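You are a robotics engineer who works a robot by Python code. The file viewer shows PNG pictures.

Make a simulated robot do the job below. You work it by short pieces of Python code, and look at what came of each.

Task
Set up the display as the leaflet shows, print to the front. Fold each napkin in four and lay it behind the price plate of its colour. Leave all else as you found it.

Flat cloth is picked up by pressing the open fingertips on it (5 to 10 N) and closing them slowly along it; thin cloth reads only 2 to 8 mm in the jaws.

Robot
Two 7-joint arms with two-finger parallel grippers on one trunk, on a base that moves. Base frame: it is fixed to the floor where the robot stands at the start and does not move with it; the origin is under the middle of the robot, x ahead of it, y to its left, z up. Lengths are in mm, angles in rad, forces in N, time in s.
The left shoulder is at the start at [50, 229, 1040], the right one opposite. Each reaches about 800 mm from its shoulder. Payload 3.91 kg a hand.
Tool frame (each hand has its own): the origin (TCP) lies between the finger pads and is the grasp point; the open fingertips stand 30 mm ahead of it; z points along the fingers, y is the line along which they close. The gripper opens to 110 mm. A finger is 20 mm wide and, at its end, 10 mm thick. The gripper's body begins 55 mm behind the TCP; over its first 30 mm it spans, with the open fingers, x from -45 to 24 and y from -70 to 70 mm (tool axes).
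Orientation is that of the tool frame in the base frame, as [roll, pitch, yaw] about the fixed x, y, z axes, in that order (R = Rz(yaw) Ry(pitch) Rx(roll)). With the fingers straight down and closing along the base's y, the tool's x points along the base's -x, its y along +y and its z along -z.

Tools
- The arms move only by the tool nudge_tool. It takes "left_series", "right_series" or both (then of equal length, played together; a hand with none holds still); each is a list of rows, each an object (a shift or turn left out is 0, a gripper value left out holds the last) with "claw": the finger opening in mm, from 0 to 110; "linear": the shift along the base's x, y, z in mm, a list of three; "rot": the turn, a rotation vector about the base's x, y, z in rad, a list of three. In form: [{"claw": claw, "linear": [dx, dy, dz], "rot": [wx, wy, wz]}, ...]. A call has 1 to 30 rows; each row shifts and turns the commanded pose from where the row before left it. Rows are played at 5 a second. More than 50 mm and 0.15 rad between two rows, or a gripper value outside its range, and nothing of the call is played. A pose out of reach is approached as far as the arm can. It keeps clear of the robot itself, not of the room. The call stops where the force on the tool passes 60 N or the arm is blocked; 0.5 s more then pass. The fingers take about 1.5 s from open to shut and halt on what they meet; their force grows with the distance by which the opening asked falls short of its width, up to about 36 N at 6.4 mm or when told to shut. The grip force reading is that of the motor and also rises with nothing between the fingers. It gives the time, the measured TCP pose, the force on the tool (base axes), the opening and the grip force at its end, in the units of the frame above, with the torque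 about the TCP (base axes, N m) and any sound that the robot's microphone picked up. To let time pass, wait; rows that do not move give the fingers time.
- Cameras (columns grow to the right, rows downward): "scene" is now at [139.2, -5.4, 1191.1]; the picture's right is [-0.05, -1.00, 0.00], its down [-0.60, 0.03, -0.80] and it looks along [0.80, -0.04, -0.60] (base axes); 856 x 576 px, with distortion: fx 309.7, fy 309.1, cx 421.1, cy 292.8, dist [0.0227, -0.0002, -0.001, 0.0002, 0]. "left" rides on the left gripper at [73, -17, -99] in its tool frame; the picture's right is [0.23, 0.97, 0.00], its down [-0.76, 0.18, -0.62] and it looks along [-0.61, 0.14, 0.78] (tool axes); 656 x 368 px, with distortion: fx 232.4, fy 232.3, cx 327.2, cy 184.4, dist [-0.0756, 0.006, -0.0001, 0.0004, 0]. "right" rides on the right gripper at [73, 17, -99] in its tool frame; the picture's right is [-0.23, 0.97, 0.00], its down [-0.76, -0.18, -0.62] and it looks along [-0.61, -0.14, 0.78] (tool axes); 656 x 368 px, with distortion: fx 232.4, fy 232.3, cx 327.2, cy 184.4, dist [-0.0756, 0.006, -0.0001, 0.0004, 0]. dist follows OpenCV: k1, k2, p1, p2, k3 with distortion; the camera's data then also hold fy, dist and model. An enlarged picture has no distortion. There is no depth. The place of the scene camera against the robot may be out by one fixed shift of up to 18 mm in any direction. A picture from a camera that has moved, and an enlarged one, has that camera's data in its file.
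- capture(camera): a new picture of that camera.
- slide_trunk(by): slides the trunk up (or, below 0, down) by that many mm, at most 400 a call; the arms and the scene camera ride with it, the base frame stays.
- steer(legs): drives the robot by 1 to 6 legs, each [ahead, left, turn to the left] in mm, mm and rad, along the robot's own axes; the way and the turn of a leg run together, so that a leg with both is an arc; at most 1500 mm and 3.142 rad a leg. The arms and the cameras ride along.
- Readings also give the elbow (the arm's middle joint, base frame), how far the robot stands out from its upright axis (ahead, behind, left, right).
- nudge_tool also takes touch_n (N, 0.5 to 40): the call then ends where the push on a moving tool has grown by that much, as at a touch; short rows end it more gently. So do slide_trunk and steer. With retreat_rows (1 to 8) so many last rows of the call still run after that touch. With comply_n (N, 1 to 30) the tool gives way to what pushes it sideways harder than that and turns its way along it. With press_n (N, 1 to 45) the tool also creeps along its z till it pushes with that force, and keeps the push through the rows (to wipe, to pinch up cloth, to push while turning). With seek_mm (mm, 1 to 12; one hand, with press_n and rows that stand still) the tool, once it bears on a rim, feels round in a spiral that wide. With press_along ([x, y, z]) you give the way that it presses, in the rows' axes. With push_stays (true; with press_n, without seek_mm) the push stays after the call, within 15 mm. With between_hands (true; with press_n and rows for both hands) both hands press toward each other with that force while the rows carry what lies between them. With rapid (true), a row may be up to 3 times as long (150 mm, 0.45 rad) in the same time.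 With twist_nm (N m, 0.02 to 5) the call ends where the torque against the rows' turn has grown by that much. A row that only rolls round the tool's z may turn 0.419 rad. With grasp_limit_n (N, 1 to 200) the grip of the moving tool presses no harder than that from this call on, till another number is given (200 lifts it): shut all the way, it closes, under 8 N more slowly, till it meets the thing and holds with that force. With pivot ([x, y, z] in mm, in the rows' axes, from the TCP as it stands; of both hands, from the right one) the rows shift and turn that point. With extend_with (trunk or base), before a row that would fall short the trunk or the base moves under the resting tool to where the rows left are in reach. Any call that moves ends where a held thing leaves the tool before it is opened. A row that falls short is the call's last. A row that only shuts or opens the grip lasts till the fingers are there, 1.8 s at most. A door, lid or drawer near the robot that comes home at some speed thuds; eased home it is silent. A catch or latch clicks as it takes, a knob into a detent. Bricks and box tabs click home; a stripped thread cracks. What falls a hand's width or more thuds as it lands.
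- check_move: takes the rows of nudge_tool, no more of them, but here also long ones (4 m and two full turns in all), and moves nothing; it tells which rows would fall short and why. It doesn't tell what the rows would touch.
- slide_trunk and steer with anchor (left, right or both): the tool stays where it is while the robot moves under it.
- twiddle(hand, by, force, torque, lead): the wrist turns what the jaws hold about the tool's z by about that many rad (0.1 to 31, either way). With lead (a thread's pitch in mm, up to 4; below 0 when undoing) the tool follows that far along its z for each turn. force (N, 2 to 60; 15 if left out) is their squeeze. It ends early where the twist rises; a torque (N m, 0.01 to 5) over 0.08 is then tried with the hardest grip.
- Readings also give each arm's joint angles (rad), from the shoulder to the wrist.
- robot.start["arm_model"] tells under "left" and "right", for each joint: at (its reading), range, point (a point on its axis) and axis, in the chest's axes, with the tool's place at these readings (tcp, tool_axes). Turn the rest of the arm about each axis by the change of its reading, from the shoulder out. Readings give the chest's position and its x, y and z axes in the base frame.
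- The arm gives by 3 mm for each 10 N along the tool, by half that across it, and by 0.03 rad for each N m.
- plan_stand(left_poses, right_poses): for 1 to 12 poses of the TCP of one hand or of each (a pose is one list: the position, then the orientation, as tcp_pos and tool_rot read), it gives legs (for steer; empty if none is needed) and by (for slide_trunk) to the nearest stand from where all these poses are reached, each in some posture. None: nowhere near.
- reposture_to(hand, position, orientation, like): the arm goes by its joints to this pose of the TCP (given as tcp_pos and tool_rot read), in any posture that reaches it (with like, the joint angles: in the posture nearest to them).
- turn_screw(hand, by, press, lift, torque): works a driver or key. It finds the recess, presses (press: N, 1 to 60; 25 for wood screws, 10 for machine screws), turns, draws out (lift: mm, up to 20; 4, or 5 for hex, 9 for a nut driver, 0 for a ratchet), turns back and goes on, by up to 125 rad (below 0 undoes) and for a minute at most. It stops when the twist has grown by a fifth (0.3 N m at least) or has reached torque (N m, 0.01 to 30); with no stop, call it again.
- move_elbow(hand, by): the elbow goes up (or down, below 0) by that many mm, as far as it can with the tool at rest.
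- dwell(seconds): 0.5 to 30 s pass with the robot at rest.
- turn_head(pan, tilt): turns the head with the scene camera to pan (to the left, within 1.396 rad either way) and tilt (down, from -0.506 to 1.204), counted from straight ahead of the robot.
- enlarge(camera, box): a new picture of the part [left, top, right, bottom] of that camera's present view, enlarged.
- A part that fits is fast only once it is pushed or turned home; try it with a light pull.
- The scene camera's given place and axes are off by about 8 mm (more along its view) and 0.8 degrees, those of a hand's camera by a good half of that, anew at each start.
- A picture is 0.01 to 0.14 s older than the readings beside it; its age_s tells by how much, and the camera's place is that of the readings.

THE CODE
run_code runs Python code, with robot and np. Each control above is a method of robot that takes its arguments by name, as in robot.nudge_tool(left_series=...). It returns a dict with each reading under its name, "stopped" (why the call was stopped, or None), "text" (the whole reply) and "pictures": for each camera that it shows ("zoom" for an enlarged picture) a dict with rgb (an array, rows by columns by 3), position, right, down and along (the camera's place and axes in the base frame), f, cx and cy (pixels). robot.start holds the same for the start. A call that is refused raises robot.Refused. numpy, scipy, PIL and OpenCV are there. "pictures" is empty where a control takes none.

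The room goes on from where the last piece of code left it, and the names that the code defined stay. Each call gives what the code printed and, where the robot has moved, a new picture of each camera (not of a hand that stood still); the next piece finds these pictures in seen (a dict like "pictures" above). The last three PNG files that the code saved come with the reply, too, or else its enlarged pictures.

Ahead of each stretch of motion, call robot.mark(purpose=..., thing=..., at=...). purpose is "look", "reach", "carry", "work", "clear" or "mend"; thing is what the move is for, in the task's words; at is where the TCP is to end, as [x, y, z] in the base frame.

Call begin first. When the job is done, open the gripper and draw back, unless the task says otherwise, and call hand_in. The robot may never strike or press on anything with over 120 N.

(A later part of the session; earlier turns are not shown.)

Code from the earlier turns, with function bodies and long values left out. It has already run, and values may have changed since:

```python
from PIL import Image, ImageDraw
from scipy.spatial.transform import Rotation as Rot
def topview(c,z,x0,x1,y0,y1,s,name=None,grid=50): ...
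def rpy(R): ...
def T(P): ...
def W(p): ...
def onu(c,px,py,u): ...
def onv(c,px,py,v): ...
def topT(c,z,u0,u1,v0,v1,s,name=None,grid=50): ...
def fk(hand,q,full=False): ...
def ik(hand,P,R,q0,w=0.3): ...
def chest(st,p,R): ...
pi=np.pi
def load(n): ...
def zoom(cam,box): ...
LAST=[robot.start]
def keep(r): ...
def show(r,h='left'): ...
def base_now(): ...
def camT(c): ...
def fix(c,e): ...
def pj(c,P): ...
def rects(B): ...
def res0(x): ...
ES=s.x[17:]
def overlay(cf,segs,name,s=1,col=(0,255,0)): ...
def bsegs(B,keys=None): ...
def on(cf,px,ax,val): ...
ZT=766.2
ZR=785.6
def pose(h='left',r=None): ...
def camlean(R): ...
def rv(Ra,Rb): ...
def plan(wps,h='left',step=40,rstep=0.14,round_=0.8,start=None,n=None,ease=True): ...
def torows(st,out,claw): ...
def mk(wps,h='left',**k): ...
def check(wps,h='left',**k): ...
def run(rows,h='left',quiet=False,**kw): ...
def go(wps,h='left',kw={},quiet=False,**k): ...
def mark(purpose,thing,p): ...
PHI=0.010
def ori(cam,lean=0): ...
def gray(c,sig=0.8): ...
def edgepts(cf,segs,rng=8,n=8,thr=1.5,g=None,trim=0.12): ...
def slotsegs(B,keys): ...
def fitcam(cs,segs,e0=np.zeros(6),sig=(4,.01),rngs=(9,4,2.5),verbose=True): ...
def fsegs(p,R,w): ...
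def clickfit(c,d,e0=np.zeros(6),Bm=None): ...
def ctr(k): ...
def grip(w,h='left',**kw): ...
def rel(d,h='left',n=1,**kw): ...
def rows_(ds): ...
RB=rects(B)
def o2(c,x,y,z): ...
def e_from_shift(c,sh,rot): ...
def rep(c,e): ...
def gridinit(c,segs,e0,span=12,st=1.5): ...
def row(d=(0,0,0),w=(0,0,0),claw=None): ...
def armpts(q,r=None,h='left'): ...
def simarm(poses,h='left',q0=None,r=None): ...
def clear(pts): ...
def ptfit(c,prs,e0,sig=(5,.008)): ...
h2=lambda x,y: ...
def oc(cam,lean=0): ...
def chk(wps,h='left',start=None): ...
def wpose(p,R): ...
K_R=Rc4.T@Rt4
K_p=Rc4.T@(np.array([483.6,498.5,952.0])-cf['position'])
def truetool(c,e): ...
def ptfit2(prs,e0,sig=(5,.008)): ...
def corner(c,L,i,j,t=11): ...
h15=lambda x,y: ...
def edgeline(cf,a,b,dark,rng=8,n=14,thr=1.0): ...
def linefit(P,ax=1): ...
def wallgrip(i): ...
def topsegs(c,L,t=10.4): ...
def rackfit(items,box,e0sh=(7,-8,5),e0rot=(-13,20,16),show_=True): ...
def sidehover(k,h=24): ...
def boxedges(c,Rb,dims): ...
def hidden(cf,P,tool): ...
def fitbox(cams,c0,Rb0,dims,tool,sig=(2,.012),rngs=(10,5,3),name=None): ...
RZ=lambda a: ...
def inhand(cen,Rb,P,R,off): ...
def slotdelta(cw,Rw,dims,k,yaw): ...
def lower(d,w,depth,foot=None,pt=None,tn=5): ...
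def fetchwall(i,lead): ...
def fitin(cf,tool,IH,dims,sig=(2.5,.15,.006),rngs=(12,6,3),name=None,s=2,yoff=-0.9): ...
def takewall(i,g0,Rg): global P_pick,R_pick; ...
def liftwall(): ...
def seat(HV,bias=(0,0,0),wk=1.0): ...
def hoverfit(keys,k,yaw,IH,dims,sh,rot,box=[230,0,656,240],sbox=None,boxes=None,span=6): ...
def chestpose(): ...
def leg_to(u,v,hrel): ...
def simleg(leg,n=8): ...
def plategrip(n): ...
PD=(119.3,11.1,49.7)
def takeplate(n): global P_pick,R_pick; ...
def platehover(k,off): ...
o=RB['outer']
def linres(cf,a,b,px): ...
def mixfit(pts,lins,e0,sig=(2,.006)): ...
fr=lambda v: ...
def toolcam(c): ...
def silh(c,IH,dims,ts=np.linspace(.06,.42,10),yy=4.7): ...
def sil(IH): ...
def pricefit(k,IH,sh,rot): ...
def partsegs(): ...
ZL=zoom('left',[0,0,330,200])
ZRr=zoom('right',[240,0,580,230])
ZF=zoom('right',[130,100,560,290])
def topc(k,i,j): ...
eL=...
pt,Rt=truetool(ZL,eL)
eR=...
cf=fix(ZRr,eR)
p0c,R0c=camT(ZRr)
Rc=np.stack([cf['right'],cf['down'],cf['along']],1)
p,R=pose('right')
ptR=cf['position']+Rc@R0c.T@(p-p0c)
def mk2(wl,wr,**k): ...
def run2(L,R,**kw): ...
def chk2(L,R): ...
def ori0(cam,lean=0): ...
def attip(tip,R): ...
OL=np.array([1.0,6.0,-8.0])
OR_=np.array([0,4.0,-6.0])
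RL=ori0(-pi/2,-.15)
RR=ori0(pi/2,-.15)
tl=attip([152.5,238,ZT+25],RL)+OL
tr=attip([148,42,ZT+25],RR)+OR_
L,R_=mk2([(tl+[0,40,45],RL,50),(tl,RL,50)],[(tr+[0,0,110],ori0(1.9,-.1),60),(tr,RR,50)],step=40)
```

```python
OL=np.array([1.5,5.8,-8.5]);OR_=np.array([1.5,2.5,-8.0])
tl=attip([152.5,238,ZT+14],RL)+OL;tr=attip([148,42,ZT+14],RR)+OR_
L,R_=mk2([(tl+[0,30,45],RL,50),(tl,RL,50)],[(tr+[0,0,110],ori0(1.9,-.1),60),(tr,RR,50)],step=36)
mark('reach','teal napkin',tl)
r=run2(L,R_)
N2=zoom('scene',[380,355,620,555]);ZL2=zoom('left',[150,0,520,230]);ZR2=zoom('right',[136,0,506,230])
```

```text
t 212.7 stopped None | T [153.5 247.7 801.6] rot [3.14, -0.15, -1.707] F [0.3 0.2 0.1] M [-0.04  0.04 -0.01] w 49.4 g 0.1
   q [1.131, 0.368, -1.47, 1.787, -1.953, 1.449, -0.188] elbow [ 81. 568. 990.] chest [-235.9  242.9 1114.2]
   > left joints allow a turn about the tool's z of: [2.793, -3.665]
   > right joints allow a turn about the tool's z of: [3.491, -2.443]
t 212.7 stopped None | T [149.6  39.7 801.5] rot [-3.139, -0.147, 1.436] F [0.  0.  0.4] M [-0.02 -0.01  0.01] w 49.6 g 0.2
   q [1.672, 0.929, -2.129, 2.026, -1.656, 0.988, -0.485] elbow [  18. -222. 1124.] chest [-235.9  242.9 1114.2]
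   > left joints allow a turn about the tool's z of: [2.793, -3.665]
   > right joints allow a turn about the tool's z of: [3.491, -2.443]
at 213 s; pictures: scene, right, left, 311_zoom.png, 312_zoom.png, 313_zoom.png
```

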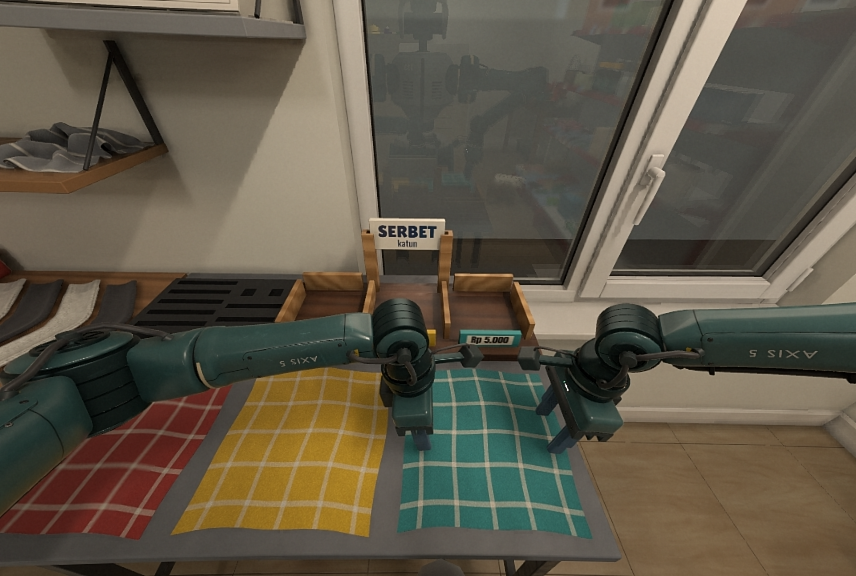

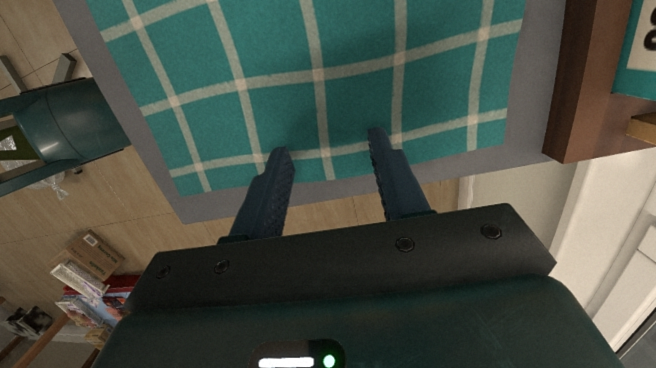

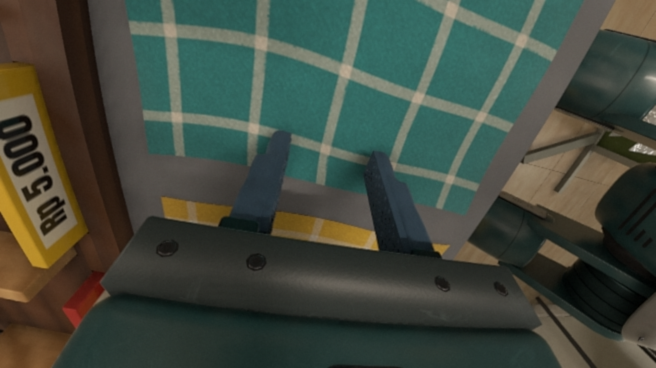

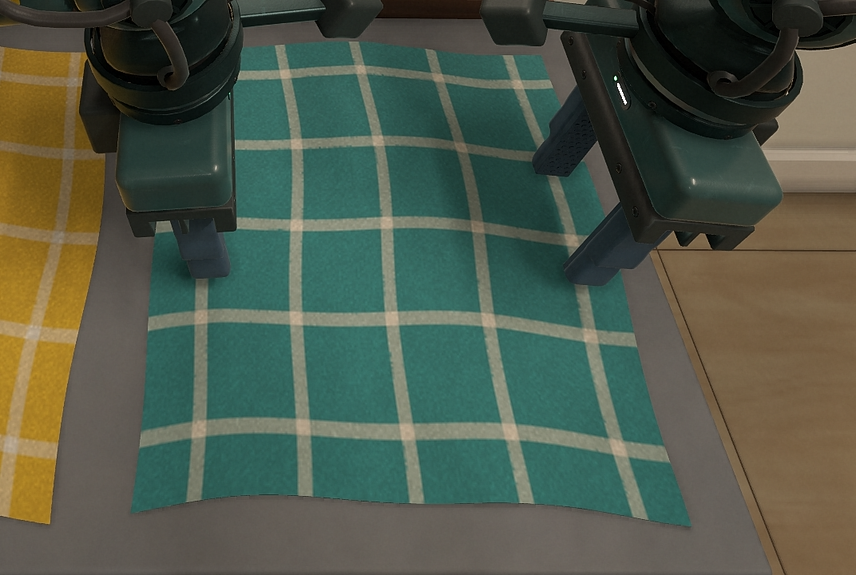

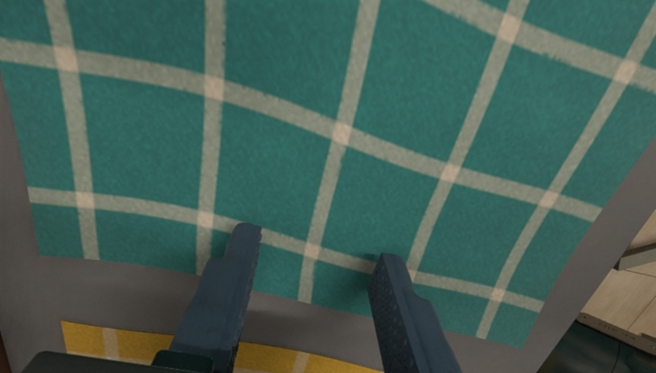

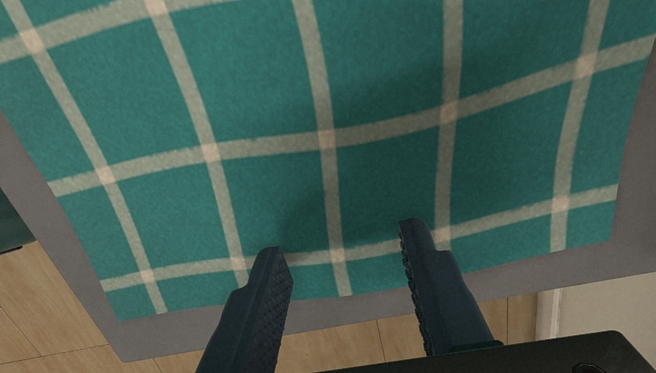

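```python
def tipoff(h,c,pxs,gap):
    "where pixels lie on a level plane gap mm under the fingertips, from the middle of the fingertips (table axes)"
    p,R=pose(h);tip=p+R[:,2]*30
    if h=='left':
        Rc=R@K_R.T;c2=dict(c);c2['position']=p-Rc@K_p+R[:,1]*0.7;c2['right'],c2['down'],c2['along']=Rc.T
    else:
        c2=fix(c,np.zeros(6));c2['position']=c2['position']-R[:,1]*1.2
    return [(on(c2,px,2,tip[2]-gap)-tip)[:2].round(1) for px in pxs]
print('left: crossing, far edge, near edge, side edge',tipoff('left',ZL2,[(312,251),(29,194),(541,307),(304,301)],12))
print('right',tipoff('right',ZR2,[(338,255),(617,192),(102,286),(346,296)],12))
```

```text
left: crossing, far edge, near edge, side edge [array([1.7, 2.5]), array([120.3,   3.2]), array([-122.5,    7.2]), array([-0.5, 29.3])]
right [array([-3.6, -5.9]), array([117.7,  -2.8]), array([-126.6,    2.8]), array([ -4.7, -28.6])]
at 213 s; pictures: none, as the robot has not moved
```

```python
mark('work','teal napkin',tl-[0,0,13])
r=run2([row([0,0,-5]),row([0,0,-4])],[row([-3,0,-5]),row([-1,0,-4])])
r=run2([row()]*5,[row()]*5,press_n=7)
cl_=[row(claw=w) for w in (44,38,32,26,20,14,0)]+[row()]
r=run2(cl_,cl_,press_n=7)
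N3=zoom('scene',[380,355,620,555]);ZL2=zoom('left',[150,0,520,230]);ZR2=zoom('right',[136,0,506,230])
```

```text
t 213.5 stopped None | T [153.4 248.2 791.8] rot [3.138, -0.15, -1.707] F [-0.1  0.3  0.2] M [-0.05 -0.02 -0.01] w 49.4 g 0.1
   q [1.117, 0.367, -1.482, 1.773, -1.969, 1.431, -0.197] elbow [ 79. 568. 986.] chest [-235.9  242.9 1114.2]
   > left joints allow a turn about the tool's z of: [2.793, -3.665]
   > right joints allow a turn about the tool's z of: [3.491, -2.443]
t 213.5 stopped None | T [145.6  39.7 793.2] rot [-3.137, -0.147, 1.436] F [0.3 0.  0.3] M [-0.03  0.04  0.01] w 49.6 g 0.1
   q [1.653, 0.929, -2.136, 2.03, -1.681, 0.972, -0.471] elbow [  17. -222. 1120.] chest [-235.9  242.9 1114.2]
   > left joints allow a turn about the tool's z of: [2.793, -3.665]
   > right joints allow a turn about the tool's z of: [3.491, -2.443]
t 214.7 stopped None | T [153.5 247.8 789.7] rot [-3.136, -0.146, -1.705] F [-1.6  2.8  7.9] M [ 0.14 -0.15  0.08] w 49.1 g 0.0
   q [1.114, 0.363, -1.487, 1.77, -1.979, 1.428, -0.192] elbow [ 79. 567. 985.] chest [-236.9  243.1 1114. ]
   > left joints allow a turn about the tool's z of: [2.793, -3.84]
   > right joints allow a turn about the tool's z of: [3.491, -2.443]
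t 214.7 stopped None | T [145.4  40.9 788.8] rot [-3.134, -0.145, 1.436] F [-0.2 -0.7  7.7] M [-0.06  0.18  0.03] w 49.6 g 0.0
   q [1.639, 0.918, -2.136, 2.018, -1.686, 0.967, -0.471] elbow [  20. -219. 1117.] chest [-236.9  243.1 1114. ]
   > left joints allow a turn about the tool's z of: [2.793, -3.84]
   > right joints allow a turn about the tool's z of: [3.491, -2.443]
t 218.3 stopped None | T [155.3 246.8 789.7] rot [-3.138, -0.157, -1.709] F [ 1.9 -0.7  7. ] M [-0.04 -0.06 -0.01] w 1.9 g 36.4
   q [1.112, 0.365, -1.482, 1.765, -1.976, 1.421, -0.201] elbow [ 78. 567. 984.] chest [-236.6  243.  1113.9]
   > left joints allow a turn about the tool's z of: [2.793, -3.84]
   > right joints allow a turn about the tool's z of: [3.491, -2.443]
t 218.3 stopped None | T [146.5  41.5 789.7] rot [3.14, -0.152, 1.435] F [1.1 1.9 7.4] M [ 0.08 -0.02  0.02] w 1.9 g 35.7
   q [1.639, 0.923, -2.131, 2.023, -1.693, 0.962, -0.468] elbow [  19. -221. 1117.] chest [-236.6  243.  1113.9]
   > left joints allow a turn about the tool's z of: [2.793, -3.84]
   > right joints allow a turn about the tool's z of: [3.491, -2.443]
at 218 s; pictures: scene, right, left, 318_zoom.png, 319_zoom.png, 320_zoom.png
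```

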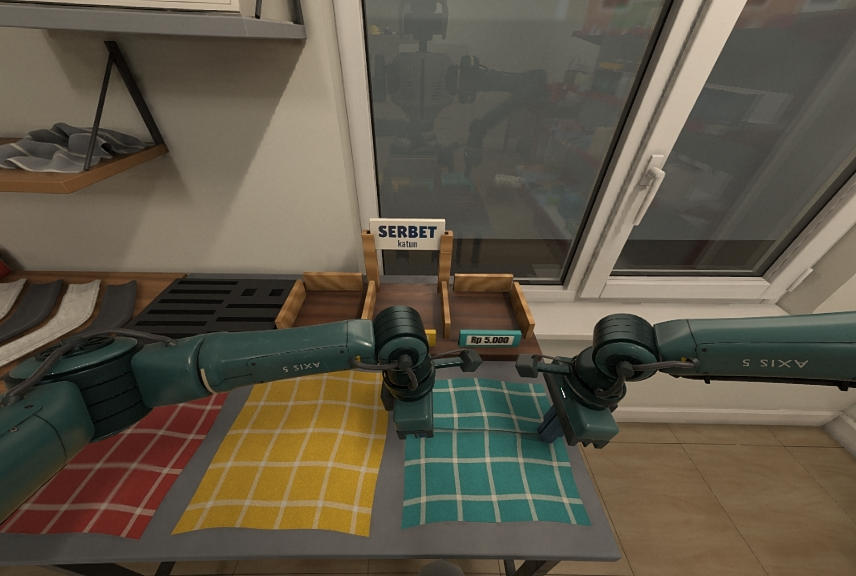

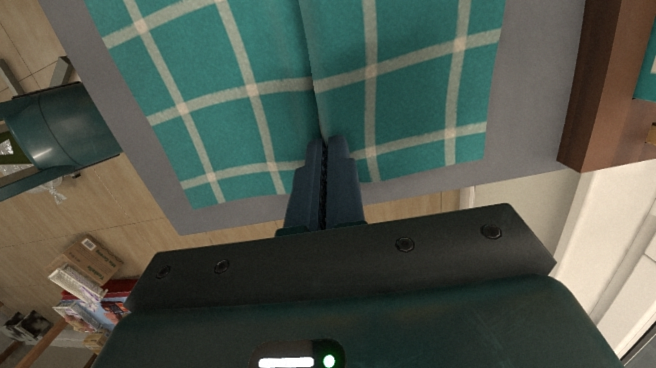

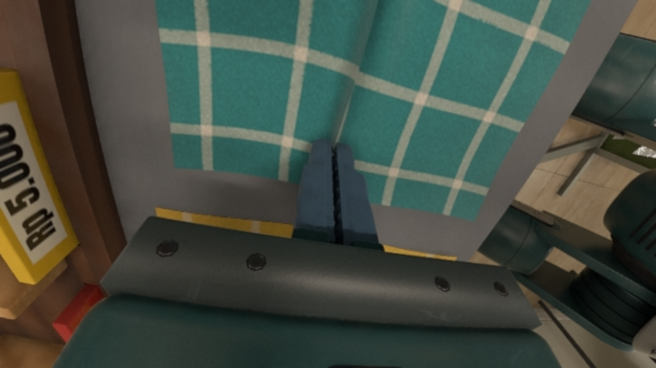

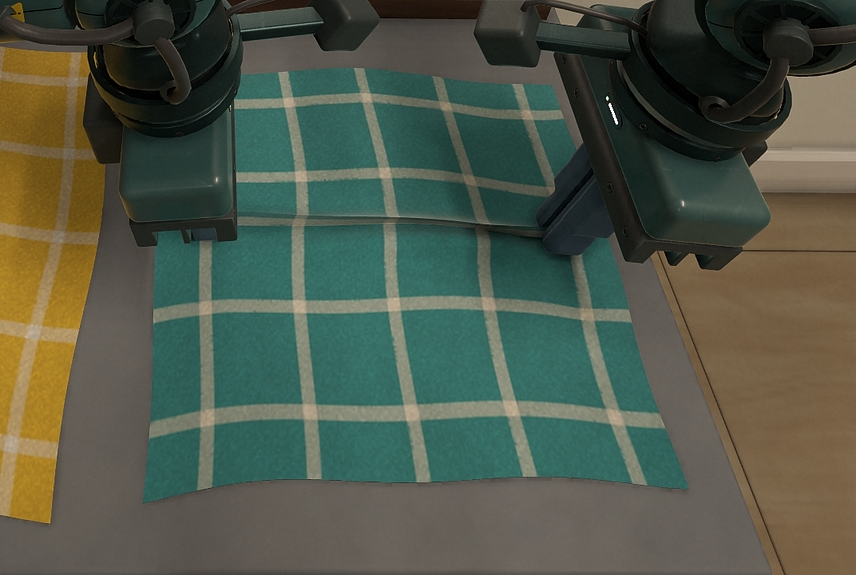

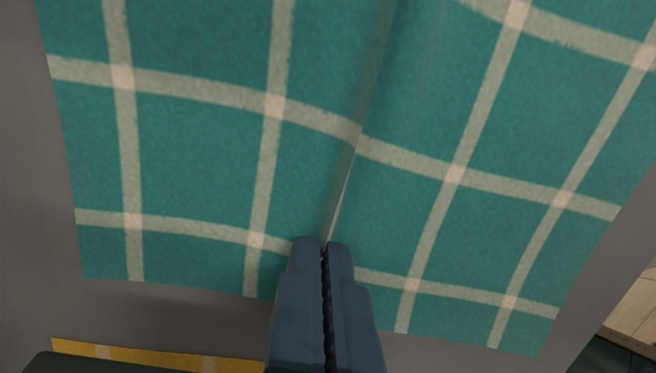

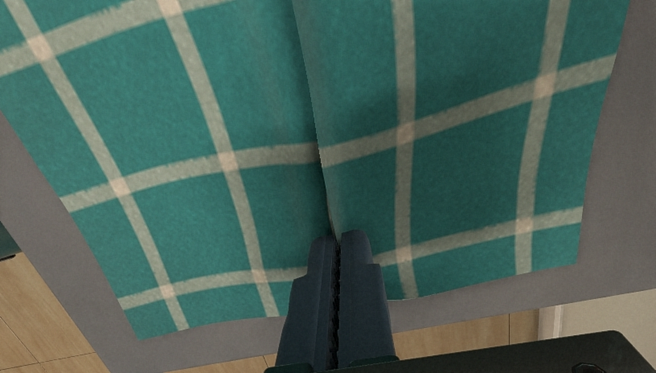

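```python
pl,Rl=pose('left');pr,Rr=pose('right');ZPL,ZPR=pl[2],pr[2]
L,R_=mk2([(pl+[10,0,60],RL),([220,pl[1],pl[2]+135],RL)],[(pr+[12,0,60],RR),([220,pr[1],pr[2]+135],RR)],step=20)
print(len(L),chk2(L,R_))
r=run2(L,R_)
N3=zoom('scene',[380,300,620,520]);ZL2=zoom('left',[150,0,520,230]);ZR2=zoom('right',[136,0,506,230])
```

```text
10 every row is in reach
t 220.8 stopped None | T [218.2 246.6 920.7] rot [3.138, -0.145, -1.705] F [ 0.2 -0.4  0.1] M [-0.06  0.01 -0.01] w 1.9 g 36.6
   q [1.353, 0.298, -1.316, 1.606, -1.728, 1.628, -0.312] elbow [ 107.  549. 1055.] chest [-235.9  243.  1115.6]
   > left joints allow a turn about the tool's z of: [2.618, -3.316]
   > right joints allow a turn about the tool's z of: [3.84, -2.269]
t 220.8 stopped None | T [219.1  41.2 922.2] rot [-3.136, -0.152, 1.433] F [-0.2  0.8  0.5] M [-0.02 -0.03 -0.01] w 1.9 g 35.8
   q [1.85, 0.873, -1.95, 1.829, -1.337, 1.255, -0.679] elbow [  26. -210. 1167.] chest [-235.9  243.  1115.6]
   > left joints allow a turn about the tool's z of: [2.618, -3.316]
   > right joints allow a turn about the tool's z of: [3.84, -2.269]
at 221 s; pictures: scene, right, left, 324_zoom.png, 325_zoom.png, 326_zoom.png
```

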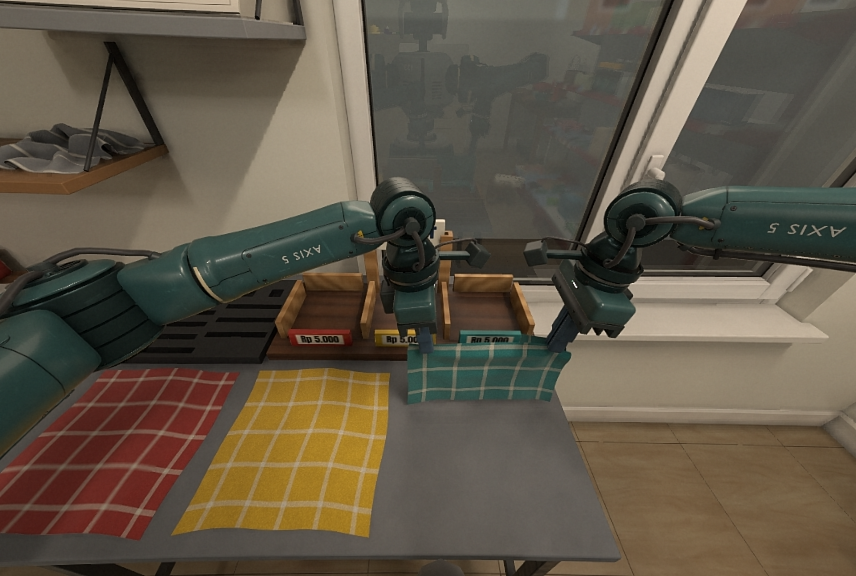

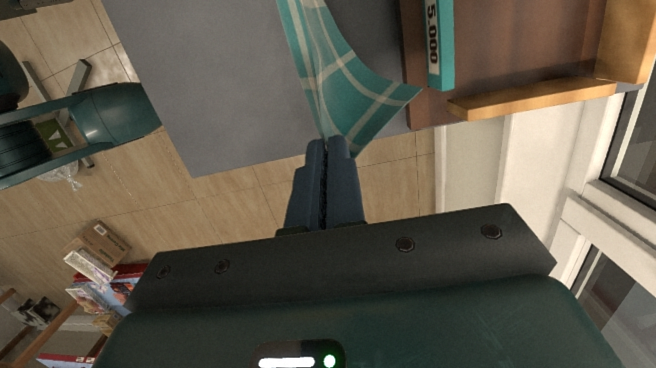

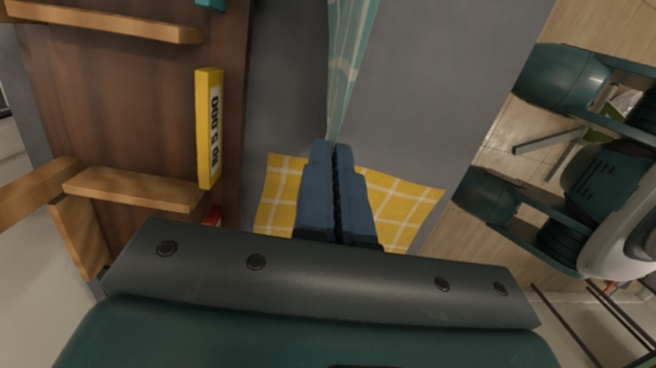

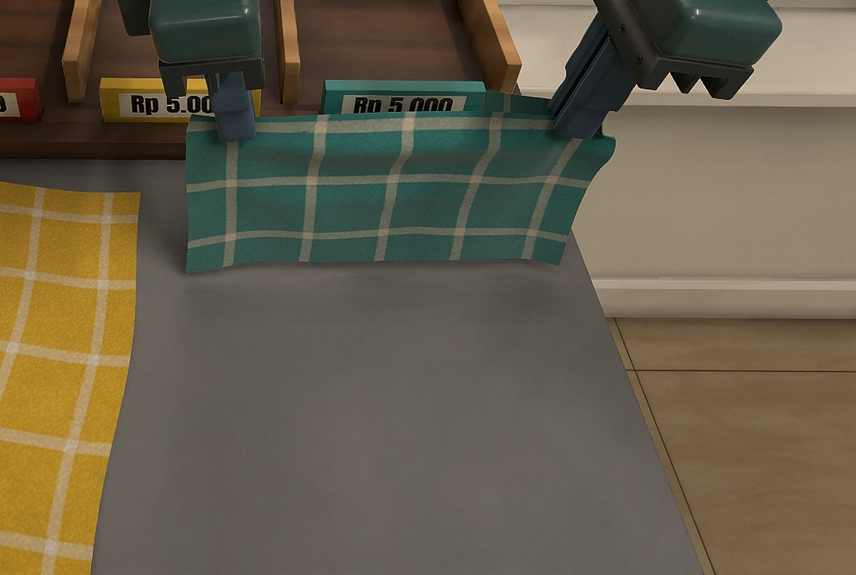

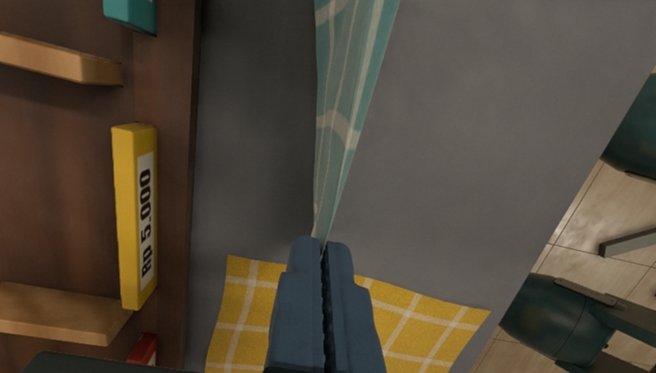

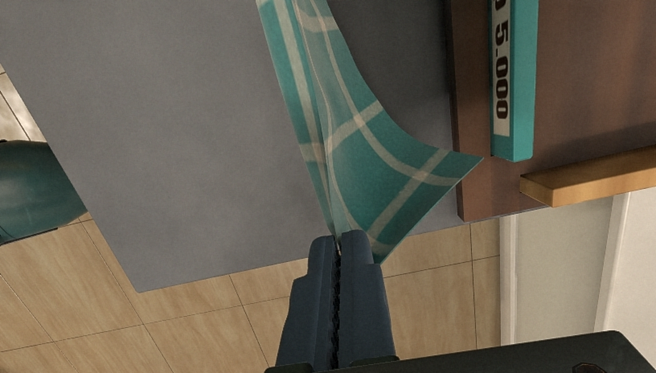

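```python
print(pose('left'), pose('right'))
from PIL import Image
for c in ['scene','left','right']:
    r=robot.capture(camera=c)
    p=r['pictures'][c]
    Image.fromarray(p['rgb']).save(f'cur_{c}.png')
```

```text
(array([218.25, 246.62, 920.7 ]), array([[ 0.  , -1.  , -0.  ],
       [-0.99, -0.  , -0.14],
       [ 0.14,  0.  , -0.99]])) (array([219.13,  41.22, 922.2 ]), array([[ 0.  ,  1.  , -0.01],
       [ 0.99, -0.  ,  0.15],
       [ 0.15, -0.01, -0.99]]))
at 223 s; pictures: cur_scene.png, cur_left.png, cur_right.png
```

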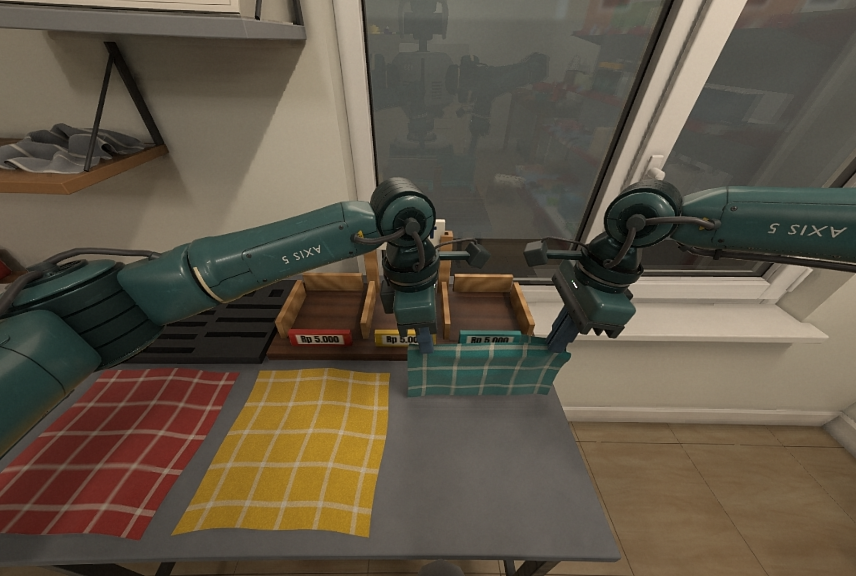

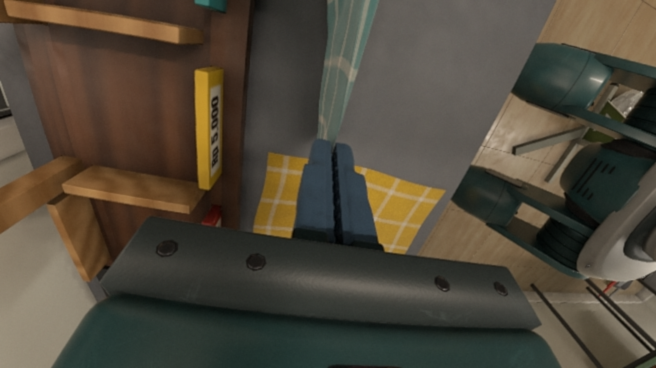

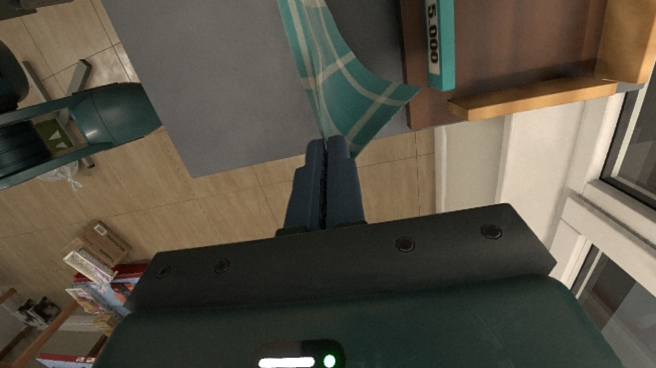

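```python
def RY(a): return Rot.from_rotvec([0,a,0]).as_matrix()
pl,Rl=pose('left');pr,Rr=pose('right')
tl=pl+Rl[:,2]*30;tr=pr+Rr[:,2]*30
print(tl,tr)
ZTT=760.0
def laywps(t0,R0,uend,tilt,hs=(100,70,40,15),L=120):
    w=[]
    for h in hs:
        fr=(L-h)/(L-hs[-1])
        u=t0[0]-15-(t0[0]-15-uend)*fr
        R=RY(-tilt*min(1,fr*1.0))@R0
        w.append((attip([u,t0[1],ZTT+h],R),R))
    return w
for tilt in (0.5,0.35):
    wl=laywps(tl,RL,92,tilt);wr=laywps(tr,RR,92,tilt)
    print(wl[-1][1][:,2],wl[-1][0],wr[-1][0])
    L_,R_=mk2(wl,wr,step=16)
    print(len(L_));chk2(L_,R_)
```

```text
[218.15 242.28 891.02] [218.97  45.77 892.55]
[ 0.47 -0.15 -0.87] [ 77.78 246.77 801.03] [ 77.78  41.28 801.03]
14
[ 0.34 -0.15 -0.93] [ 81.83 246.77 802.86] [ 81.83  41.28 802.86]
13
at 223 s; pictures: scene
```

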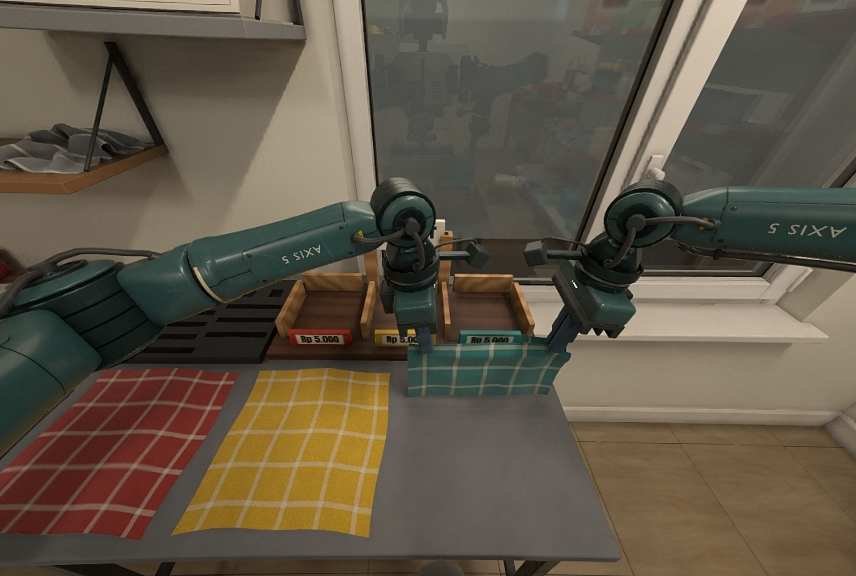

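```python
for tilt in (0.5,0.35):
    wl=laywps(tl,RL,92,tilt);wr=laywps(tr,RR,92,tilt)
    L_,R_=mk2(wl,wr,step=16)
    print(tilt,len(L_),chk2(L_,R_))
print(LAST[0]['left_joint angles'],LAST[0]['right_joint angles'],T(LAST[0]['chest position']))
```

```text
0.5 14 every row is in reach
0.35 13 every row is in reach
[1.353, 0.298, -1.316, 1.606, -1.728, 1.628, -0.312] [1.85, 0.873, -1.95, 1.829, -1.337, 1.255, -0.679] [-235.89  243.04 1115.6 ]
at 223 s; pictures: scene
```

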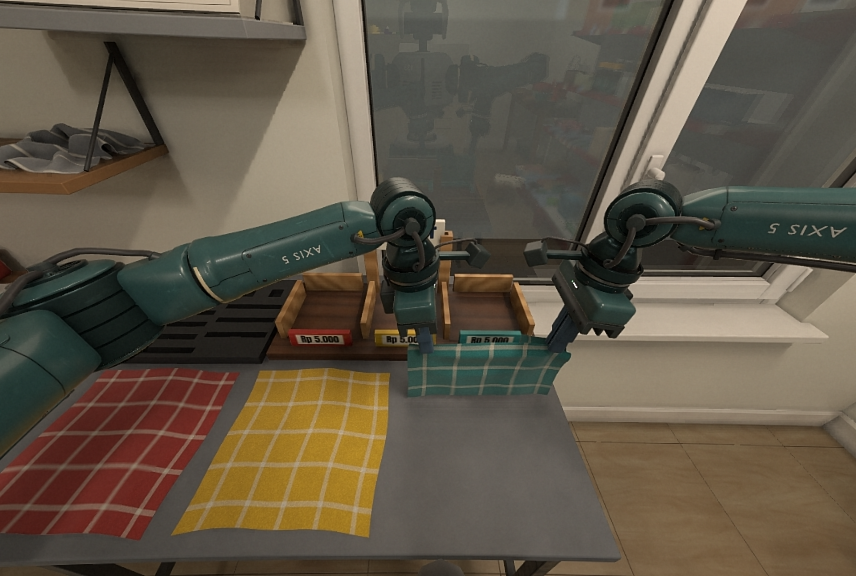

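```python
wl=laywps(tl,RL,92,0.45,hs=(100,70,40,16));wr=laywps(tr,RR,92,0.45,hs=(100,70,40,16))
L_,R_=mk2(wl,wr,step=16)
mark('work','teal napkin, first fold',wr[-1][0])
r=run2(L_,R_)
```

```text
t 226.0 stopped None | T [ 79.7 246.4 802. ] rot [-2.693, -0.14, -1.777] F [-0.3 -2.1  0.3] M [-0.15 -0.01 -0.07] w 1.9 g 35.8
   q [1.093, 0.367, -1.731, 2.22, -2.592, 1.566, 0.265] elbow [ 72. 567. 977.] chest [-236.  243. 1116.]
   > left joints allow a turn about the tool's z of: [4.014, -3.142]
   > right joints allow a turn about the tool's z of: [3.142, -3.316]
t 226.0 stopped None | T [ 78.2  41.4 801.8] rot [2.684, -0.136, 1.496] F [0.2 2.4 0.7] M [0.09 0.1  0.05] w 1.9 g 35.3
   q [1.421, 1.162, -2.142, 2.498, -2.698, 1.068, 0.087] elbow [ -46. -262. 1085.] chest [-236.  243. 1116.]
   > left joints allow a turn about the tool's z of: [4.014, -3.142]
   > right joints allow a turn about the tool's z of: [3.142, -3.316]
at 226 s; pictures: scene, right, left
```

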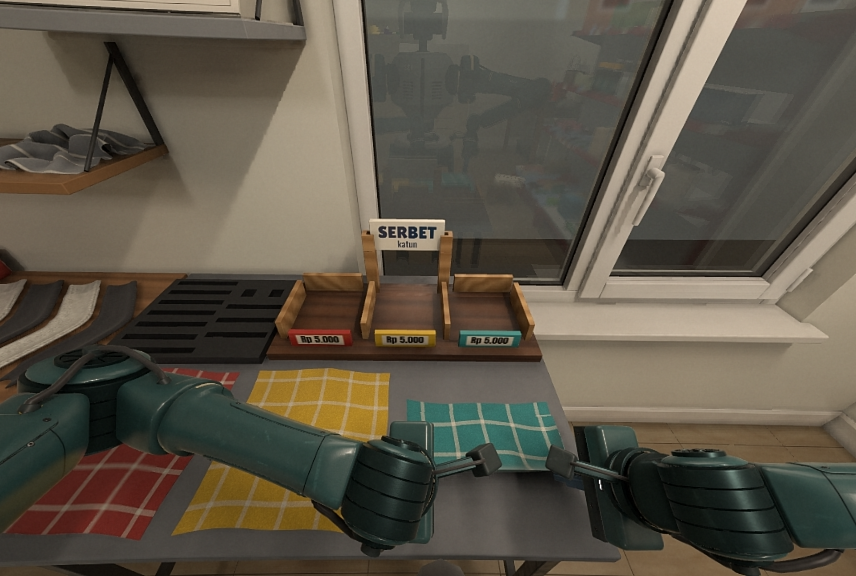

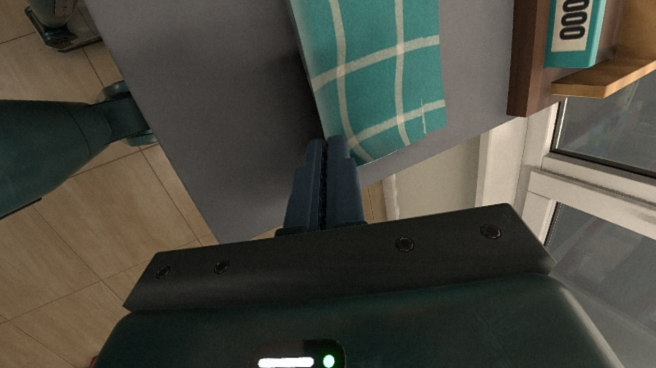

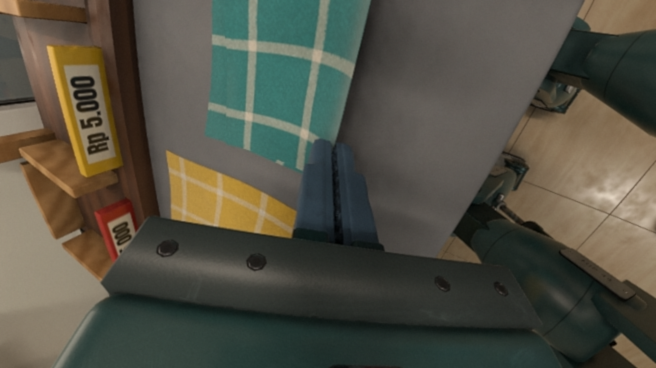

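```python
cf=fix(seen['scene'],ES)
topview(cf,ZT+2,0,320,-20,330,3,'top.png')
for h in ['left','right']:
    c=fix(seen[h],np.zeros(6))
    topview(c,760+2,0,320,-20,330,2,f'top_{h}.png')
for lean in (0,0.1):
    R2=ori0(pi,lean)
    p,R=pose('right')
    wr=[(p-R[:,2]*30,None,24),(attip([140,144,760+70],R2),R2,50),(attip([145,144,760+14],R2),R2,50)]
    print(lean,chk(wr,'right'))
```

```text
0 right hand would fall short: row 1, 2 (row 1: joint 4 at its end (1 is at the shoulder); short by 25.0 mm and 0.0 rad; another posture of the arm reaches the last pose
0.1 right hand would fall short: row 1, 2 (row 1: joint 4 at its end (1 is at the shoulder); short by 25.0 mm and 0.0 rad; another posture of the arm reaches the last pose
at 226 s; pictures: scene, top.png, top_left.png, top_right.png
```

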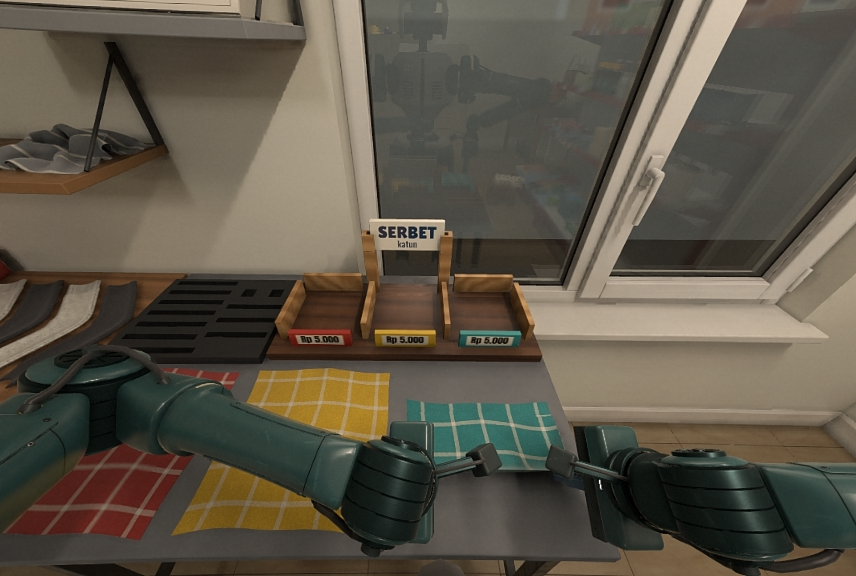

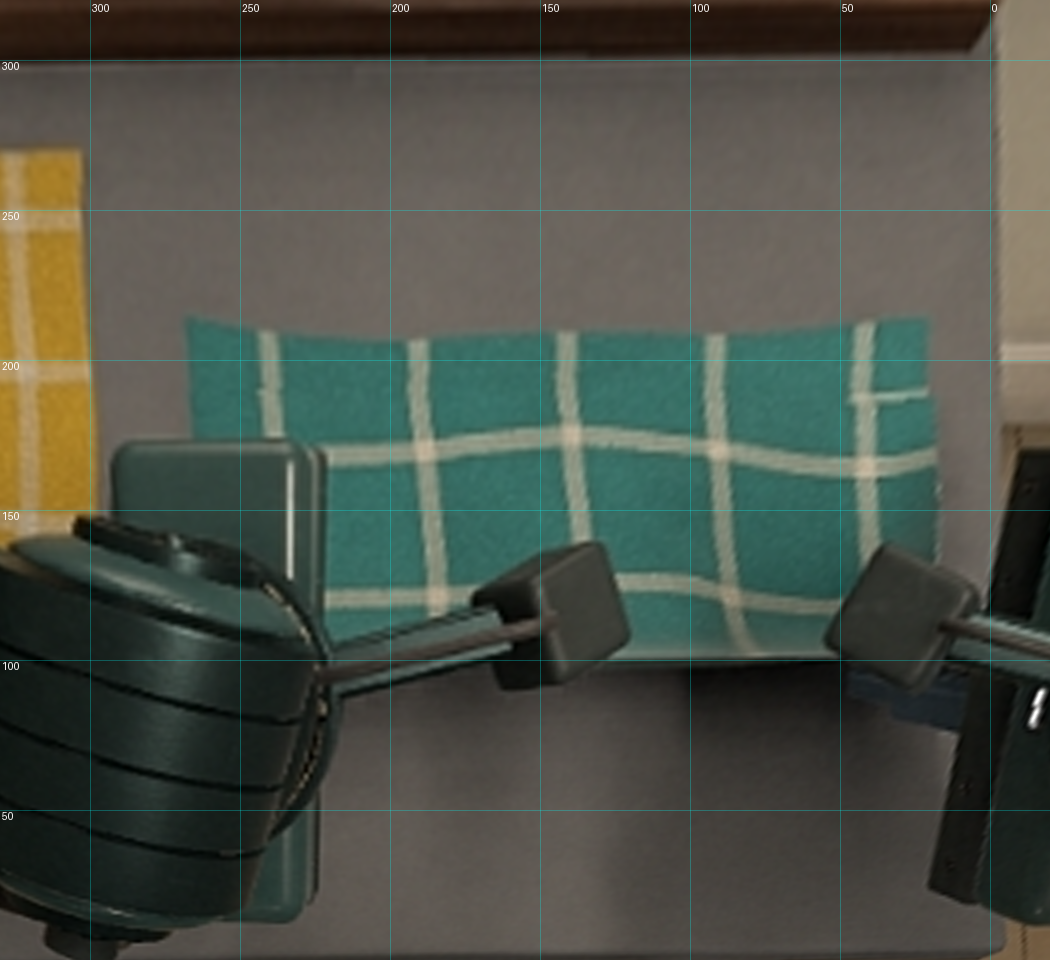

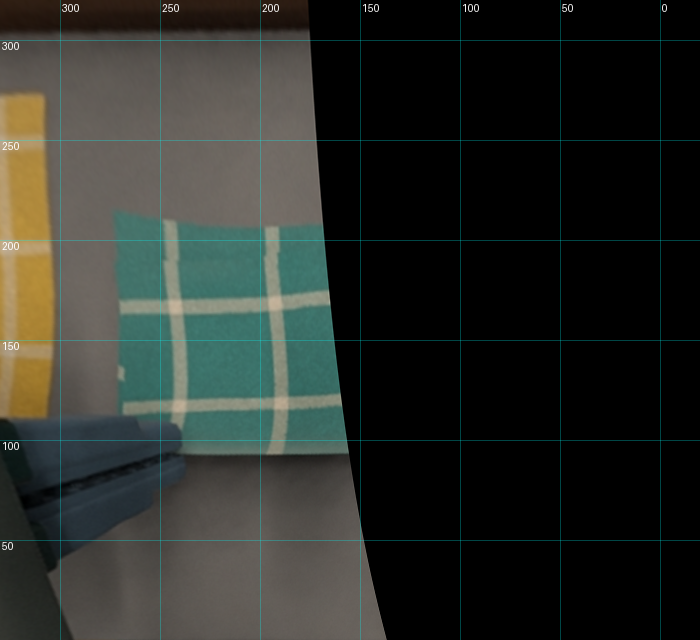

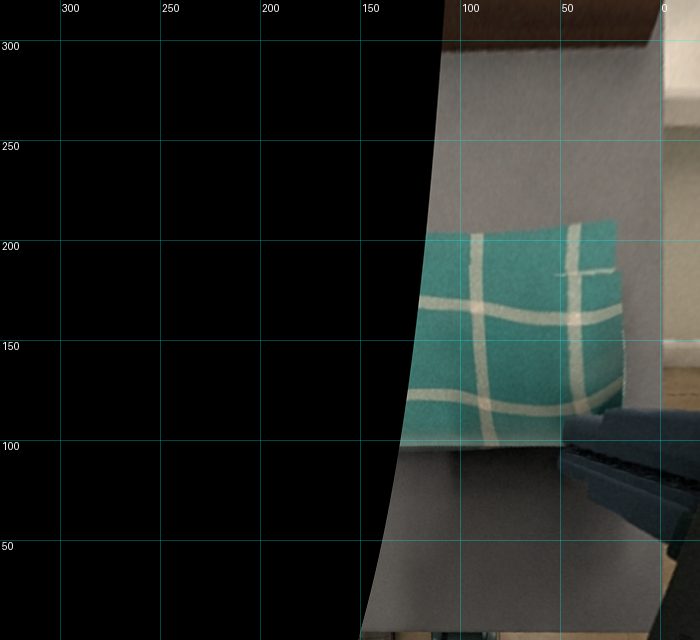

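```python
R2=ori0(pi,0.0)
pl,Rl=pose('left');pr,Rr=pose('right')
tl=pl+Rl[:,2]*30;tr=pr+Rr[:,2]*30
Rl1=RY(-.28)@RL;Rr1=RY(-.28)@RR
wl=[(attip(tl+[-15,0,16],Rl1),Rl1,24),(attip([100,275,760+75],RL),RL,36),(attip([150,345,760+100],RL),RL,50)]
wr=[(attip(tr+[-15,0,16],Rr1),Rr1,24),(attip([100,60,760+70],ori0(pi/2+.3,-.05)),ori0(pi/2+.3,-.05),30),(attip([140,144,760+55],R2),R2,50)]
L_,R_=mk2(wl,wr,step=30)
for x in L_+R_: x['claw']=max(x['claw'],24.)
L_=[row(claw=24)]+L_;R_=[row(claw=24)]+R_
print(len(L_));s=chk2(L_,R_);print(s)
if s.startswith('every'):
    mark('reach','teal napkin, middle of the strip',wr[-1][0])
    r=run2(L_,R_)
    cf=fix(r['pictures']['scene'],ES) if r['pictures'] else None
```

```text
16
every row is in reach
t 230.2 stopped None | T [150.3 350.4 890.1] rot [-3.135, -0.14, -1.709] F [-0.1  0.1 -0.1] M [-0.02 -0.02  0.  ] w 48.1 g 0.0
   q [1.248, 0.695, -1.326, 2.046, -1.745, 1.574, -0.272] elbow [  49.  659. 1040.] chest [-235.9  243.1 1115.3]
   > left joints allow a turn about the tool's z of: [2.618, -3.316]
   > right joints allow a turn about the tool's z of: [4.712, -1.222]
t 230.2 stopped None | T [140.6 143.6 845.1] rot [3.14, 0.003, 3.007] F [ 0.1 -0.2  0.3] M [0.02 0.01 0.01] w 50.8 g 0.1
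   q [1.7, 0.562, -1.99, 2.023, -1.628, 1.206, -1.686] elbow [  88. -134. 1142.] chest [-235.9  243.1 1115.3]
   > left joints allow a turn about the tool's z of: [2.618, -3.316]
   > right joints allow a turn about the tool's z of: [4.712, -1.222]
at 230 s; pictures: scene, right, left
```

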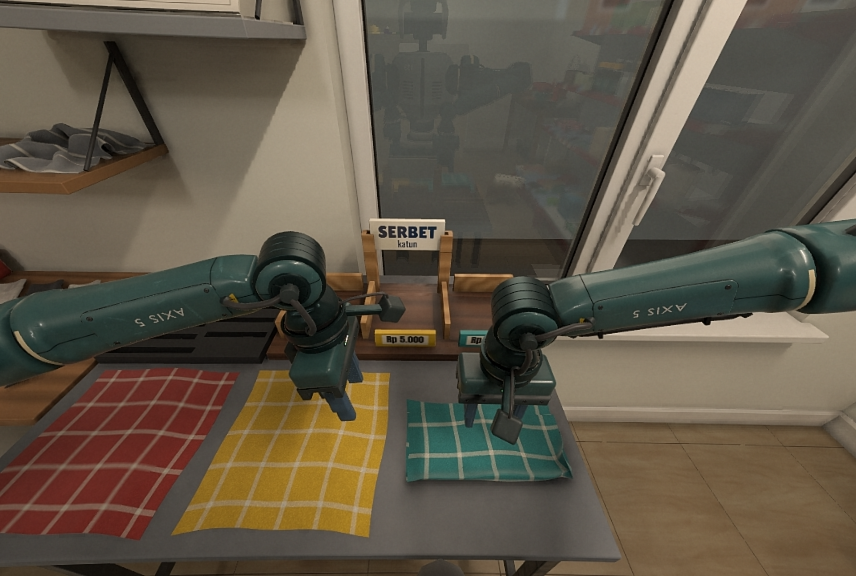

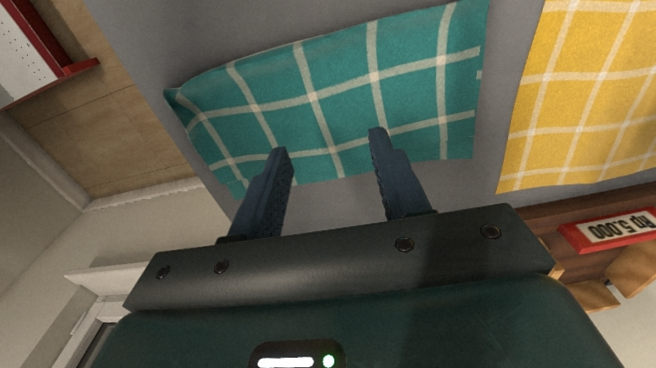

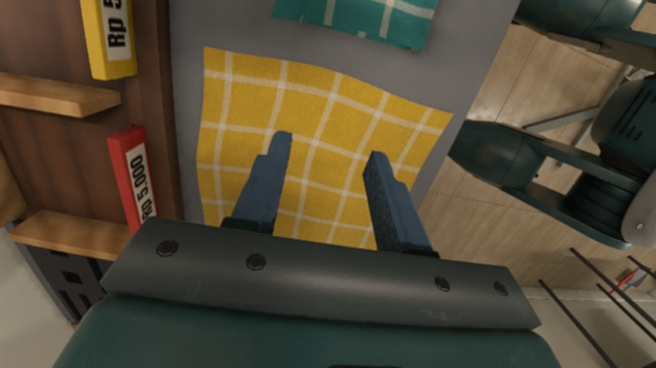

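```python
cf=fix(seen['scene'],ES)
topview(cf,ZT+3,30,260,-20,330,3,'top.png')
c=fix(seen['right'],np.zeros(6))
topview(c,760+3,30,260,-20,330,3,'top_right.png')
z=zoom('scene',[390,380,600,500]);Image.fromarray(z['rgb']).save('z.png')
```

```text
at 230 s; pictures: top.png, top_right.png, z.png
```

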